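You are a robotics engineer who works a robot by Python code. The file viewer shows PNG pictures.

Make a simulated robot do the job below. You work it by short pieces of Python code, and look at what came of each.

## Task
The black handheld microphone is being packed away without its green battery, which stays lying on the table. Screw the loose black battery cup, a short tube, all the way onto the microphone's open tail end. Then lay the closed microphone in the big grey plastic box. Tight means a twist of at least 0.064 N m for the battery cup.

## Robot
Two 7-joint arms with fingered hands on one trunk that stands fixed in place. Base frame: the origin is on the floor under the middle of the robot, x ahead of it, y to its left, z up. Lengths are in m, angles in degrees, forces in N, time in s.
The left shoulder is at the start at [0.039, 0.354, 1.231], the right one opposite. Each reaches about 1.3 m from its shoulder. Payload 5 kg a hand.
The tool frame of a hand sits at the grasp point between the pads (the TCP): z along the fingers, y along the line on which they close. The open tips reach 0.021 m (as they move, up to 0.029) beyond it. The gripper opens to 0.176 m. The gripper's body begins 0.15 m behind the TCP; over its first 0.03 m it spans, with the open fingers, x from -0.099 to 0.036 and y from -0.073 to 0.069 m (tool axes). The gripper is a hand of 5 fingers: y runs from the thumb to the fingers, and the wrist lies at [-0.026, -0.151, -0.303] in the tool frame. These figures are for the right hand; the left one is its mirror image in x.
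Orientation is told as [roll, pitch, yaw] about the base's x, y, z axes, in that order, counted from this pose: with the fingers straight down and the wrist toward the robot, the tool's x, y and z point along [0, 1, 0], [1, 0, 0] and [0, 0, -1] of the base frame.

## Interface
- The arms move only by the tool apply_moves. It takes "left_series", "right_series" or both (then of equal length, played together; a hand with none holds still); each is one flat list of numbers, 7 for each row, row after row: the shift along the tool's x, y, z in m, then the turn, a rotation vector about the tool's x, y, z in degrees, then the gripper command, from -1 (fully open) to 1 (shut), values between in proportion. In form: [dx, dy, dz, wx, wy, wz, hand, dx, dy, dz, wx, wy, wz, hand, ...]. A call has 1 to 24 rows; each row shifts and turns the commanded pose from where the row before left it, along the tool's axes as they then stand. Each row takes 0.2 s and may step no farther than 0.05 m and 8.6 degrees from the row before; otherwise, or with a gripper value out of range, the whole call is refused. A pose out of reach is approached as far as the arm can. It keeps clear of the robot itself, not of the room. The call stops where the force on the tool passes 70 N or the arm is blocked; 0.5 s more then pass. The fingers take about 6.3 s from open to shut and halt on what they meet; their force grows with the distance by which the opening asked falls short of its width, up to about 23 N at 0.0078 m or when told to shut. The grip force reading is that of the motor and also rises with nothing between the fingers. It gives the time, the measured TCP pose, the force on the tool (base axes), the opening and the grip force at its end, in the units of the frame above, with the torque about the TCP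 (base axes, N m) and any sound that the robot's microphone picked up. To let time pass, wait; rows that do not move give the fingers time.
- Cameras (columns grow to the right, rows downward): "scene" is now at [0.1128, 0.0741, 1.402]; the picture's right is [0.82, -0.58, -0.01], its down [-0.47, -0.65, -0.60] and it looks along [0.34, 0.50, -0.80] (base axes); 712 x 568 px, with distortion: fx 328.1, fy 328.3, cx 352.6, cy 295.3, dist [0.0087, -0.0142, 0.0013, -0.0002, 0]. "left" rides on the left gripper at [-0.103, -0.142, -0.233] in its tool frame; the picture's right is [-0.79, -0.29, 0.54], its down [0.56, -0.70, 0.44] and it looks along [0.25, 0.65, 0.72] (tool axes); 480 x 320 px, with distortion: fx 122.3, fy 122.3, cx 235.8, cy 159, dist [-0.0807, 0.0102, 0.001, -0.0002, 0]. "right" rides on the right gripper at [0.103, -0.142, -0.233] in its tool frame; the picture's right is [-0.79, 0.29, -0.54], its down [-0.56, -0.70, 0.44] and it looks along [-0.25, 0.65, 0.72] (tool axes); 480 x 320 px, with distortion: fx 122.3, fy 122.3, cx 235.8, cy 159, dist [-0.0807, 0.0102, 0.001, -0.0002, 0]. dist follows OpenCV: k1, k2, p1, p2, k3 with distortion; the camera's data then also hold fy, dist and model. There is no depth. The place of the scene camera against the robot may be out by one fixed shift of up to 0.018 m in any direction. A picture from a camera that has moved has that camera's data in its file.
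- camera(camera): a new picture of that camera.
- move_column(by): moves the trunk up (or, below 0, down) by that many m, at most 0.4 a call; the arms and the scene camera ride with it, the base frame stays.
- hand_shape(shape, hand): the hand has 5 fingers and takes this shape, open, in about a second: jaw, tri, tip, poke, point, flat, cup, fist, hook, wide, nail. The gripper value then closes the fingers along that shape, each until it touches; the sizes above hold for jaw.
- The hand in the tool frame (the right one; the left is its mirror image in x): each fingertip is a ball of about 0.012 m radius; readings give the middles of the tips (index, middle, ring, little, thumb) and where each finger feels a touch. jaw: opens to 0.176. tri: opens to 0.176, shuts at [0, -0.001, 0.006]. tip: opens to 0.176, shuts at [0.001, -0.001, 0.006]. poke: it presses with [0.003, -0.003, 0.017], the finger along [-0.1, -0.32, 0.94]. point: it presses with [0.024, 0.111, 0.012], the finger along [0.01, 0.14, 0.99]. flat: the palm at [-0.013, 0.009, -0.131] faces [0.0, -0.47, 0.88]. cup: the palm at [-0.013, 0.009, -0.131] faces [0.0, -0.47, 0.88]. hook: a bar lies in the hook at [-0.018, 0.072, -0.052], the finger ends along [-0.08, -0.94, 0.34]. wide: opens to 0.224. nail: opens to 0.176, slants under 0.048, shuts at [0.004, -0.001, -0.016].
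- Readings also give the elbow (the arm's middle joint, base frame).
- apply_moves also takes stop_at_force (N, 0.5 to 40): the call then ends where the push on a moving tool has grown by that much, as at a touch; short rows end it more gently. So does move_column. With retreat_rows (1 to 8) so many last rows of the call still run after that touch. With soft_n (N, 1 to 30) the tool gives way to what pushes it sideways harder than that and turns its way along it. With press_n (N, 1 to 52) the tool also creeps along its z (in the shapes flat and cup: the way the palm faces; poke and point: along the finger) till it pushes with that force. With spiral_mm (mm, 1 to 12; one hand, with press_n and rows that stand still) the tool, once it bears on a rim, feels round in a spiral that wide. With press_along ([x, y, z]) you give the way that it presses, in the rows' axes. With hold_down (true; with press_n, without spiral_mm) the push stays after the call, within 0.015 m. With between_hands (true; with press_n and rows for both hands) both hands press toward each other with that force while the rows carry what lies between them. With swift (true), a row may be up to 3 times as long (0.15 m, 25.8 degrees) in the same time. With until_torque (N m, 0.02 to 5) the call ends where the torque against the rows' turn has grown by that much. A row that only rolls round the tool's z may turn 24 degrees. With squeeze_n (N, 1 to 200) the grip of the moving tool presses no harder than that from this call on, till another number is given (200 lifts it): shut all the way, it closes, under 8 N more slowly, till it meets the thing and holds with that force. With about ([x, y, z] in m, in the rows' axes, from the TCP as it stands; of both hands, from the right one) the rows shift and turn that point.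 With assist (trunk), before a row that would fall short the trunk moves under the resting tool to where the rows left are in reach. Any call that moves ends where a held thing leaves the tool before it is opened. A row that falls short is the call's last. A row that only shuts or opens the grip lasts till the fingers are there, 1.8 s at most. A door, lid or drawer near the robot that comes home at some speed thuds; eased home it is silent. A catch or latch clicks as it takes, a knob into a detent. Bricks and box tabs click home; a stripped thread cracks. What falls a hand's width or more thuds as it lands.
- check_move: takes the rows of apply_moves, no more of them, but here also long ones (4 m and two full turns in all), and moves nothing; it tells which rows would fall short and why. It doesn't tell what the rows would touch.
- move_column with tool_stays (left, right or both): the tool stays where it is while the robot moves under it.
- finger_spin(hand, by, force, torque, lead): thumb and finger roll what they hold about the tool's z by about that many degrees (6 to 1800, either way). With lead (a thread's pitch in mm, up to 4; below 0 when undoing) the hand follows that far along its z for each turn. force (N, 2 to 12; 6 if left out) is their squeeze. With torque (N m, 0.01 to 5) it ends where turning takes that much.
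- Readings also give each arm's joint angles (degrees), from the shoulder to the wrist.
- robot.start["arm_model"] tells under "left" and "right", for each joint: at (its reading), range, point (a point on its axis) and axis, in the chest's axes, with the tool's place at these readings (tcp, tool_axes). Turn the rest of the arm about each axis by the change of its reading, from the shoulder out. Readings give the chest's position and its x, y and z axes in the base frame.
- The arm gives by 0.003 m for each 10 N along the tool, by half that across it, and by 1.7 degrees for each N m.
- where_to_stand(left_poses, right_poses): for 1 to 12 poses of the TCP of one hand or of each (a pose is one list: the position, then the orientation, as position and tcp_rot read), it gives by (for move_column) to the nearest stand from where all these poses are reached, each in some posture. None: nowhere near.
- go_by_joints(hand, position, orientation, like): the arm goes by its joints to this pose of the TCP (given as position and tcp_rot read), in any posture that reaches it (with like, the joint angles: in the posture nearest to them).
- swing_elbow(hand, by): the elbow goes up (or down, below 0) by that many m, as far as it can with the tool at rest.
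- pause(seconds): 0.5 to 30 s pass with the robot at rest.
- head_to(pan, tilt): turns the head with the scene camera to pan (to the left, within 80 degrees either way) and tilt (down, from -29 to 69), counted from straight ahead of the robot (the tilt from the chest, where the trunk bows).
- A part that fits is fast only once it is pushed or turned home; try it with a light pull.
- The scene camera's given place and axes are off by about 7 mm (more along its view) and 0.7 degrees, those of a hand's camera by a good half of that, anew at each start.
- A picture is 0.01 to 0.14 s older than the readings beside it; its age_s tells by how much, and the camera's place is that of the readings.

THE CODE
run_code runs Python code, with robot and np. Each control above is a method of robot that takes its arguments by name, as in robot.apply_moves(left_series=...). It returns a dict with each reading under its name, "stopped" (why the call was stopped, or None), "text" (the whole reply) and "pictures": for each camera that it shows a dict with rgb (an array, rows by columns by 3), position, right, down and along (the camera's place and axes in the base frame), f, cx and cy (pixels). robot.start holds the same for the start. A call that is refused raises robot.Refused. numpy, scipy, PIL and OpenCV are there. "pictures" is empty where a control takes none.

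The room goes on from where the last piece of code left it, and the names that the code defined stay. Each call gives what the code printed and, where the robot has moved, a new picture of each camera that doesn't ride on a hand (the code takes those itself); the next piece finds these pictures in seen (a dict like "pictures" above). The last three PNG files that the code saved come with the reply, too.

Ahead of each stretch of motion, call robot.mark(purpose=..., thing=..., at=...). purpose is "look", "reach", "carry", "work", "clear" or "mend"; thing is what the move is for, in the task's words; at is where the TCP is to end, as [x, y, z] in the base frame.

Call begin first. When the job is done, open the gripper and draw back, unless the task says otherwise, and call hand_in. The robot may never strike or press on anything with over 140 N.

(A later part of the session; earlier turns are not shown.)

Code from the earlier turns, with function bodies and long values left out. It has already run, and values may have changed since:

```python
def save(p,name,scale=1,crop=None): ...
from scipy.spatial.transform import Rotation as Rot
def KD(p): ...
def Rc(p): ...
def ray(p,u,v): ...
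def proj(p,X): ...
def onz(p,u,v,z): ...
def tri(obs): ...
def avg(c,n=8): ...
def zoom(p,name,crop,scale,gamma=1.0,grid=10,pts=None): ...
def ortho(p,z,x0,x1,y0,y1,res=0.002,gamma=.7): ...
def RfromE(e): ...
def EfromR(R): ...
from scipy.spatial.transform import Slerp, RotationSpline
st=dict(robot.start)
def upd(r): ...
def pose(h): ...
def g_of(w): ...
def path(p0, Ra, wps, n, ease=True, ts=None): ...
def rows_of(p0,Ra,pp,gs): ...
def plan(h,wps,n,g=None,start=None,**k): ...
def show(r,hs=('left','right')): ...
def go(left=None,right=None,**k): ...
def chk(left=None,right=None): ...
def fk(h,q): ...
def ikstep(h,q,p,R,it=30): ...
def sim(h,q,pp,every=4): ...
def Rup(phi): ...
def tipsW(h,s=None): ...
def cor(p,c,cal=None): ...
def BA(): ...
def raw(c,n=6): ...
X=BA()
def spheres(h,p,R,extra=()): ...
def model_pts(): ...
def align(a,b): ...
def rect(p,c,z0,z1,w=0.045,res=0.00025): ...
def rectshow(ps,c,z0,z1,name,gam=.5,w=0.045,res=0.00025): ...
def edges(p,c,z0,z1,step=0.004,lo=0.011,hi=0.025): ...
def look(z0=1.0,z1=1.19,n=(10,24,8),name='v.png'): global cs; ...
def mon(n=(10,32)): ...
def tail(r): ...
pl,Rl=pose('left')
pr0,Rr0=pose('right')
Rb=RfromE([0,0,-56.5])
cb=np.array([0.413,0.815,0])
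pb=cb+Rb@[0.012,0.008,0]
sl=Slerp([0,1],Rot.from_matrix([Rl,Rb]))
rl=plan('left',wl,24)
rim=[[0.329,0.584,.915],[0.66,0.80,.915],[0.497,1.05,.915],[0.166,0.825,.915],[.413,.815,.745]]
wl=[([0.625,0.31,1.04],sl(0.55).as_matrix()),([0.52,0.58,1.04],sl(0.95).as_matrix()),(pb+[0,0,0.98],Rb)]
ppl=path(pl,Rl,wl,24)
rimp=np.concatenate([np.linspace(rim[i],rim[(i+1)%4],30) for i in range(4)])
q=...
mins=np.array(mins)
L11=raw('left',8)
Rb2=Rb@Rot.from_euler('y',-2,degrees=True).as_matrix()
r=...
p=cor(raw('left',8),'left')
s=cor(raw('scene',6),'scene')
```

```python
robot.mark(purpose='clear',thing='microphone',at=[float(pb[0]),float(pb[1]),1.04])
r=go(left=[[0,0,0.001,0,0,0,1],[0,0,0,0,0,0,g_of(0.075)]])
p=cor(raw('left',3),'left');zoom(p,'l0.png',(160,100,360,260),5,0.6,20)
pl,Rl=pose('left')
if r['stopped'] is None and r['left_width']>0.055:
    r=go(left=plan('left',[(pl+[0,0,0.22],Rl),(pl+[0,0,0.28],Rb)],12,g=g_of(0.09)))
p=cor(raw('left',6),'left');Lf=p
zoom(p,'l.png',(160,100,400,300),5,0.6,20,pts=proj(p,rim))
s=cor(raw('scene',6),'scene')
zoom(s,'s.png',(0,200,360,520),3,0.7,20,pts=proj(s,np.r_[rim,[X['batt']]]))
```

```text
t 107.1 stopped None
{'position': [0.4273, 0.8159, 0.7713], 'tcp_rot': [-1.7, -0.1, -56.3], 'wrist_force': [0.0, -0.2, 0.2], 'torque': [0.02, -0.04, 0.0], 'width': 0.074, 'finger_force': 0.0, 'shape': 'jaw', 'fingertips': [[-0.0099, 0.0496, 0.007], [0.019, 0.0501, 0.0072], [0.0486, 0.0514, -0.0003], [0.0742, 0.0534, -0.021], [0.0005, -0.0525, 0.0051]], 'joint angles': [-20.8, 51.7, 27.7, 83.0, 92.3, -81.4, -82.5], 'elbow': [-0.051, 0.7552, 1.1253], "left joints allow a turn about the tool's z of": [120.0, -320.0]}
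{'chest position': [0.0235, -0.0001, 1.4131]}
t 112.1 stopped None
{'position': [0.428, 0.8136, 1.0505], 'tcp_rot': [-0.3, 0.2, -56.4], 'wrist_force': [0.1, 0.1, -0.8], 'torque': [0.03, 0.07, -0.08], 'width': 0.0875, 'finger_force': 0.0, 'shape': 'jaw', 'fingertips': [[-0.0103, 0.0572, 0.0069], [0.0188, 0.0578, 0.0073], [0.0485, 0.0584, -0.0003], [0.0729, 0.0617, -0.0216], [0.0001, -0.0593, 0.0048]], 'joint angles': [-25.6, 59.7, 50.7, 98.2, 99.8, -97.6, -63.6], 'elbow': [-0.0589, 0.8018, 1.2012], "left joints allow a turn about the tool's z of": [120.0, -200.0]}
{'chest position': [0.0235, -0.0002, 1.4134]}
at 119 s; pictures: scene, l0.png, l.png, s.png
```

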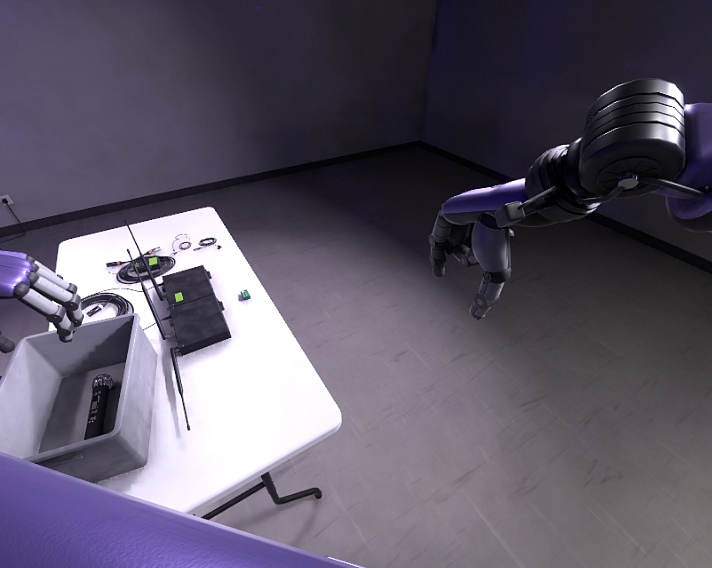

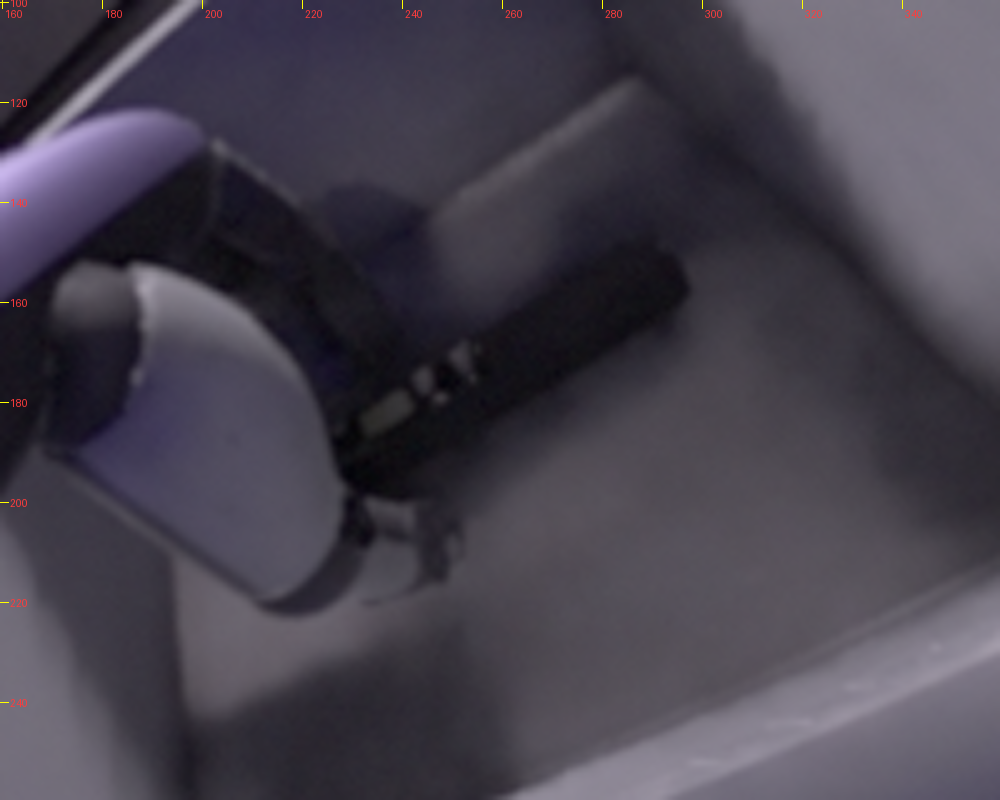

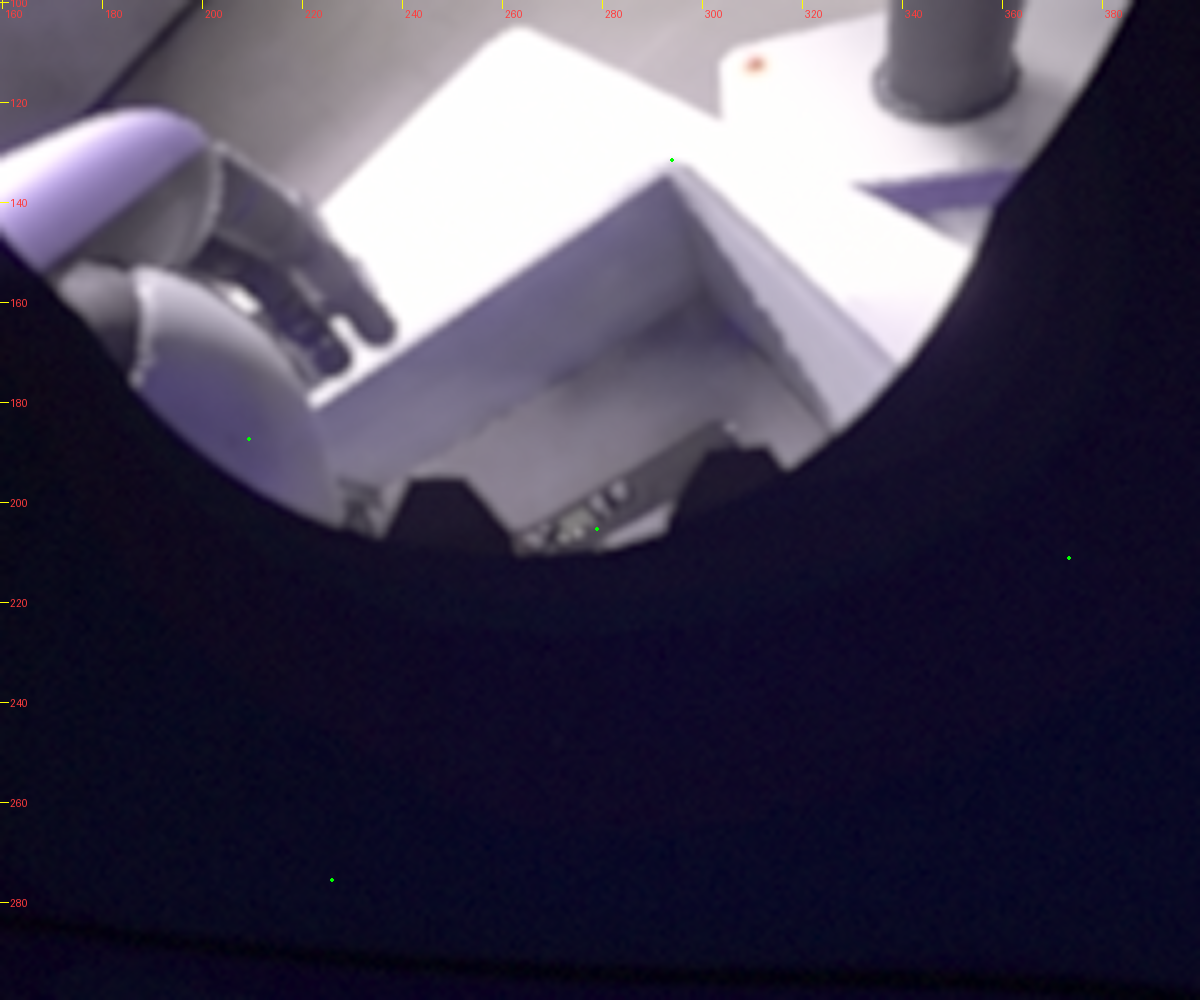

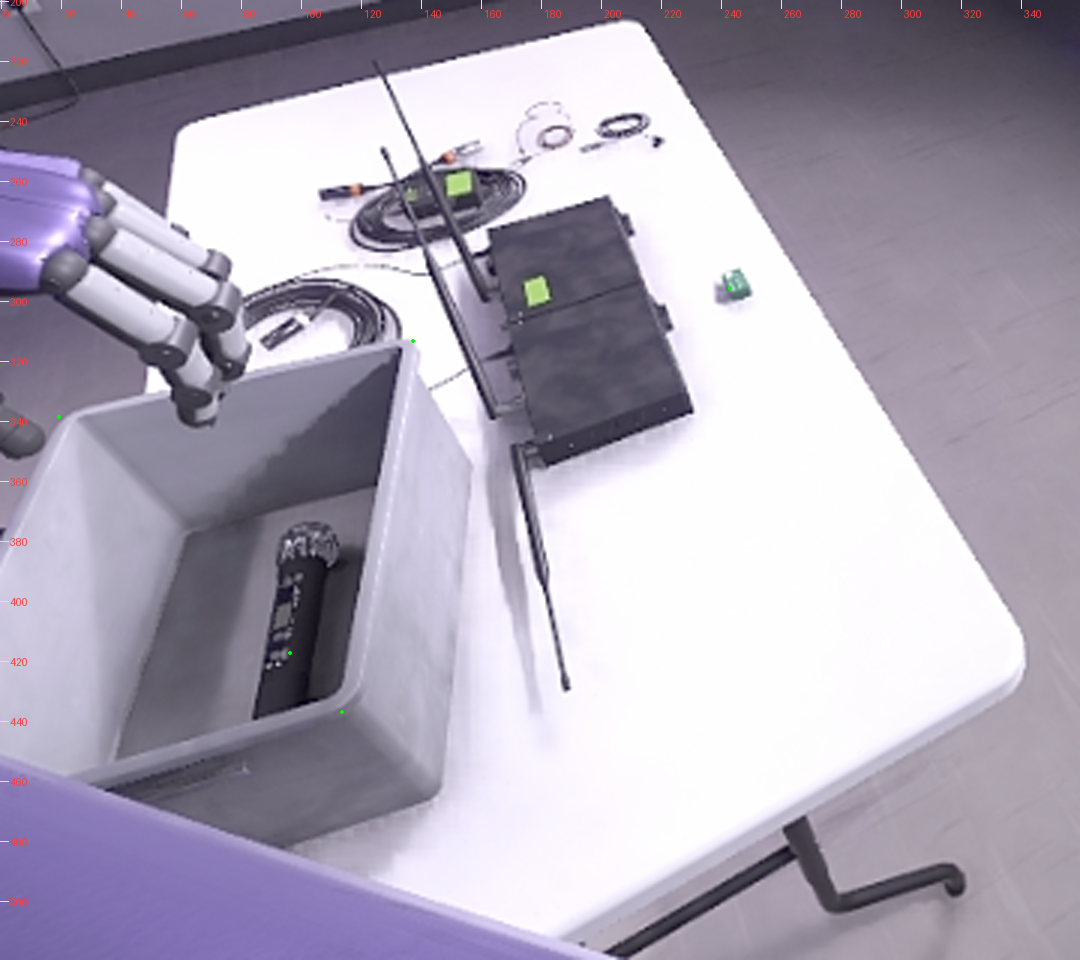

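```python
robot.mark(purpose='clear',thing='microphone',at=[0.47,0.72,1.08])
w=[([0.47,0.72,1.08],RfromE([0,0,-25]))]
sim('left',st['left_joint angles'],path(*pose('left'),w,8),2)
r=go(left=plan('left',w,8,g=g_of(0.12)));show(r,['right'])
p=cor(raw('left',6),'left')
zoom(p,'l.png',(160,120,400,320),5,0.6,20)
s2=cor(raw('scene',6),'scene')
zoom(s2,'s.png',(0,200,360,520),3,0.7,20)
print('mic region change',np.abs(s2['rgb'][370:440,80:118]-s['rgb'][370:440,80:118]).mean())
```

```text
1 [0.434 0.801 1.055] [-25.  60.  49. 100.  98. -94. -58.] 0.0 elbow [-0.05  0.8   1.2 ]
3 [0.449 0.767 1.065] [-26.  58.  50. 108.  93. -89. -43.] 0.0 elbow [-0.062  0.791  1.186]
5 [0.464 0.733 1.076] [-27.  57.  50. 116.  87. -85. -27.] 0.0 elbow [-0.069  0.786  1.179]
7 [0.47 0.72 1.08] [-27.  56.  50. 118.  84. -83. -21.] 0.0001 elbow [-0.07   0.785  1.178]
t 121.1 stopped None
{'position': [0.4693, 0.7214, 1.0804], 'tcp_rot': [0.1, 0.4, -25.0], 'wrist_force': [0.8, -0.5, -0.3], 'torque': [0.01, 0.04, 0.02], 'width': 0.1205, 'finger_force': 0.0, 'shape': 'jaw', 'fingertips': [[-0.0102, 0.0718, 0.0069], [0.0195, 0.0724, 0.0066], [0.0484, 0.0728, -0.0003], [0.0735, 0.0741, -0.0211], [-0.0004, -0.0745, 0.005]], 'joint angles': [-27.4, 54.9, 52.2, 120.0, 83.8, -84.9, -20.9], 'elbow': [-0.0815, 0.7793, 1.1725], "left joints allow a turn about the tool's z of": [170.0, -110.0]}
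{'chest position': [0.0232, 0.0007, 1.4138]}
t 121.1 stopped None
{'position': [0.6411, -0.0613, 1.1979], 'tcp_rot': [-0.3, -0.1, 34.9], 'wrist_force': [-0.2, -0.1, 0.3], 'torque': [-0.02, 0.01, 0.0], 'width': 0.0935, 'finger_force': 0.0, 'shape': 'tip', 'fingertips': [[0.0004, 0.0615, 0.0082], [-0.0157, -0.0058, -0.0834], [-0.0437, -0.0128, -0.0968], [-0.0639, -0.0141, -0.1075], [-0.0002, -0.0645, 0.0061]], 'joint angles': [99.9, 37.0, -87.8, 122.2, -110.4, 69.8, -124.7], 'elbow': [0.439, -0.6272, 1.4821]}
{'chest position': [0.0232, 0.0007, 1.4138]}
mic region change 5.19937343358396
at 128 s; pictures: scene, l.png, s.png
```

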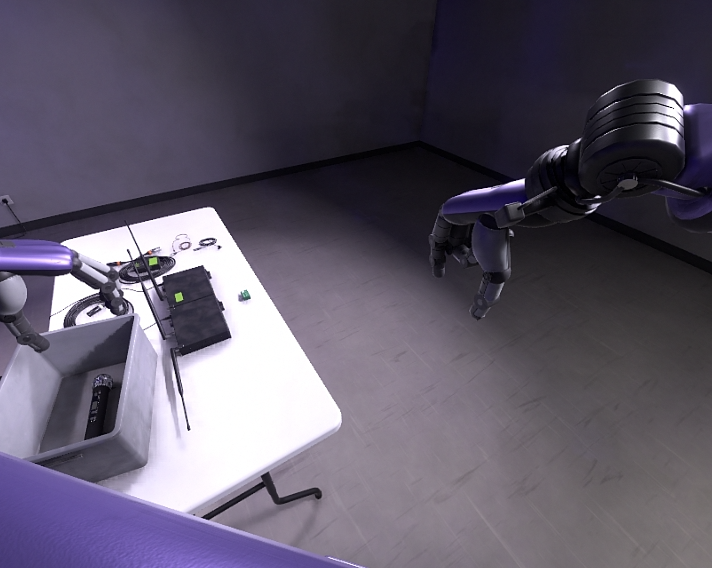

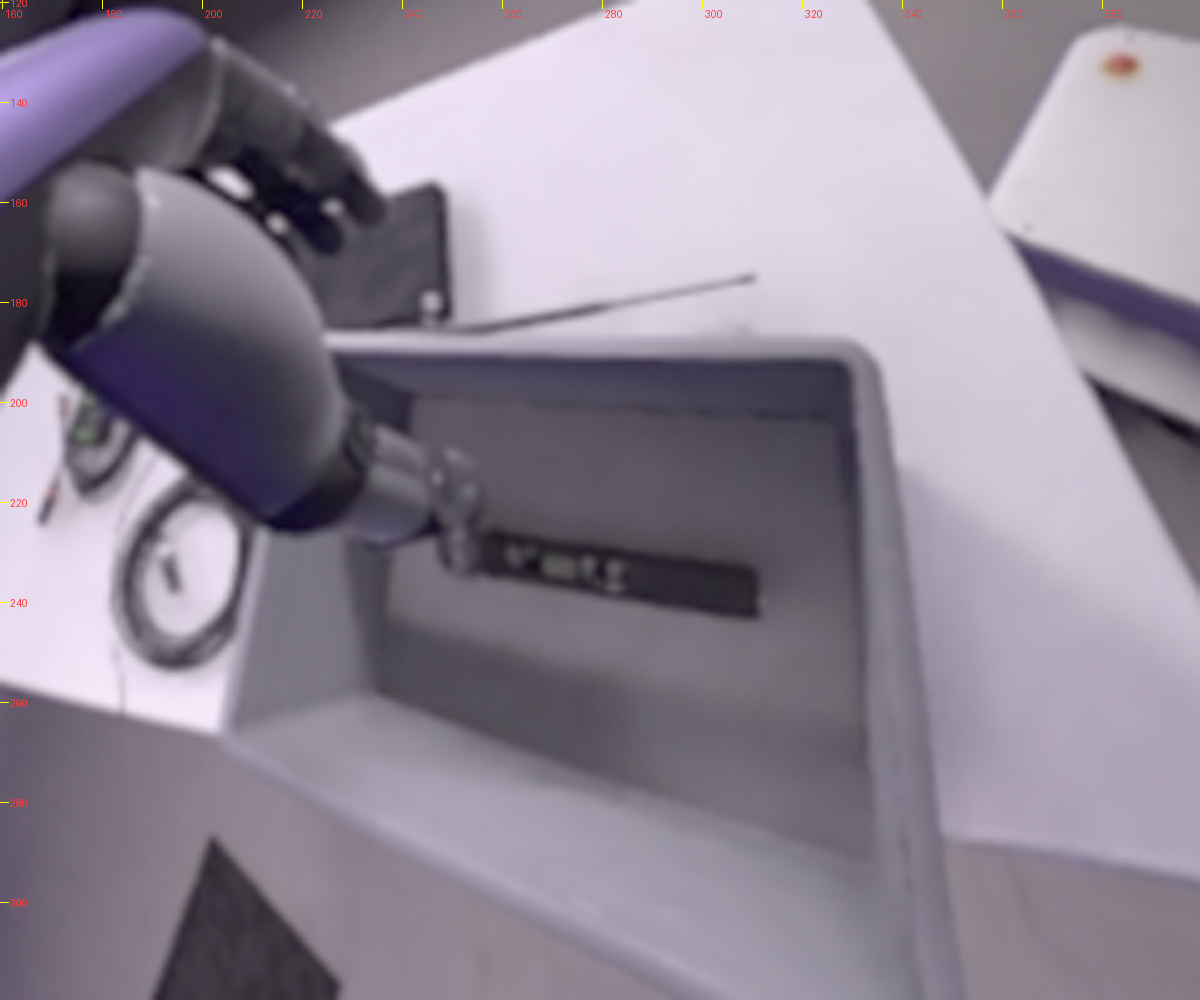

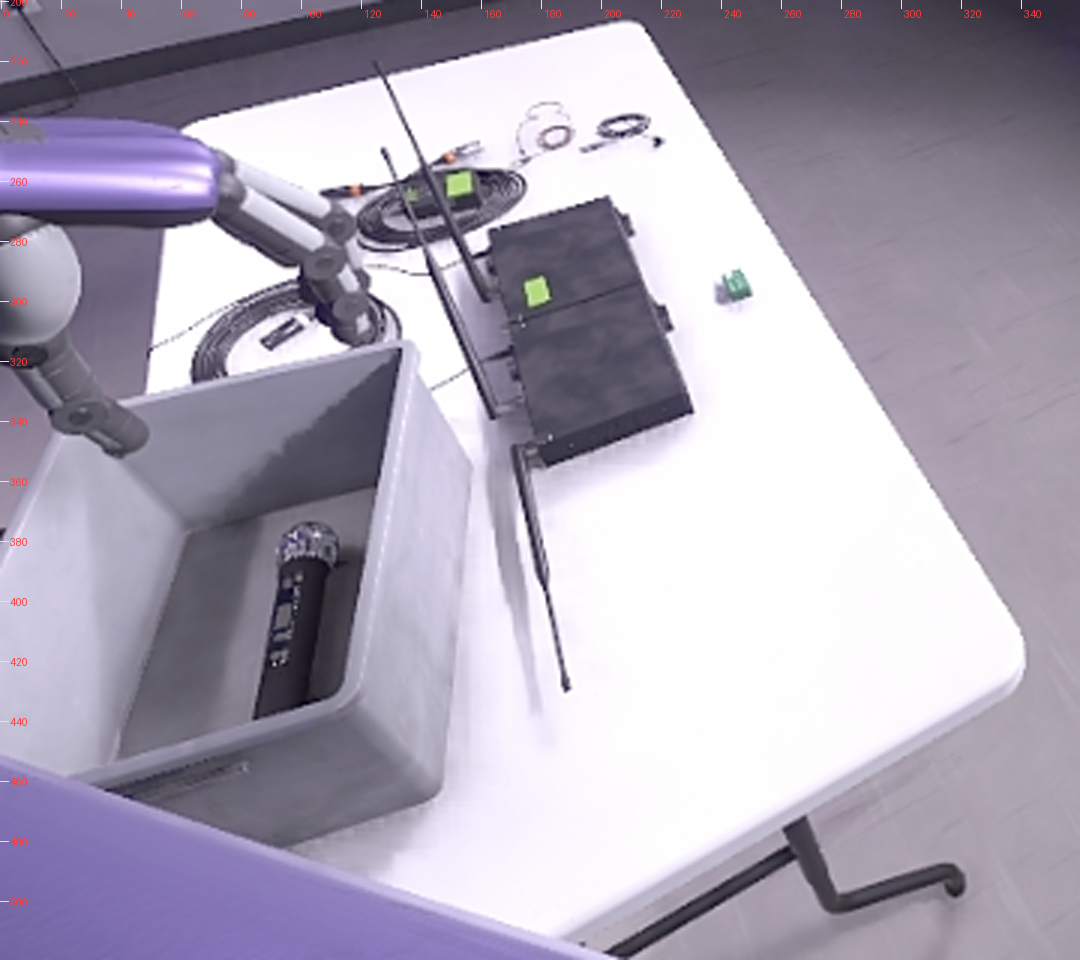

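Request:
hand_in()

```text
Handed in.
```

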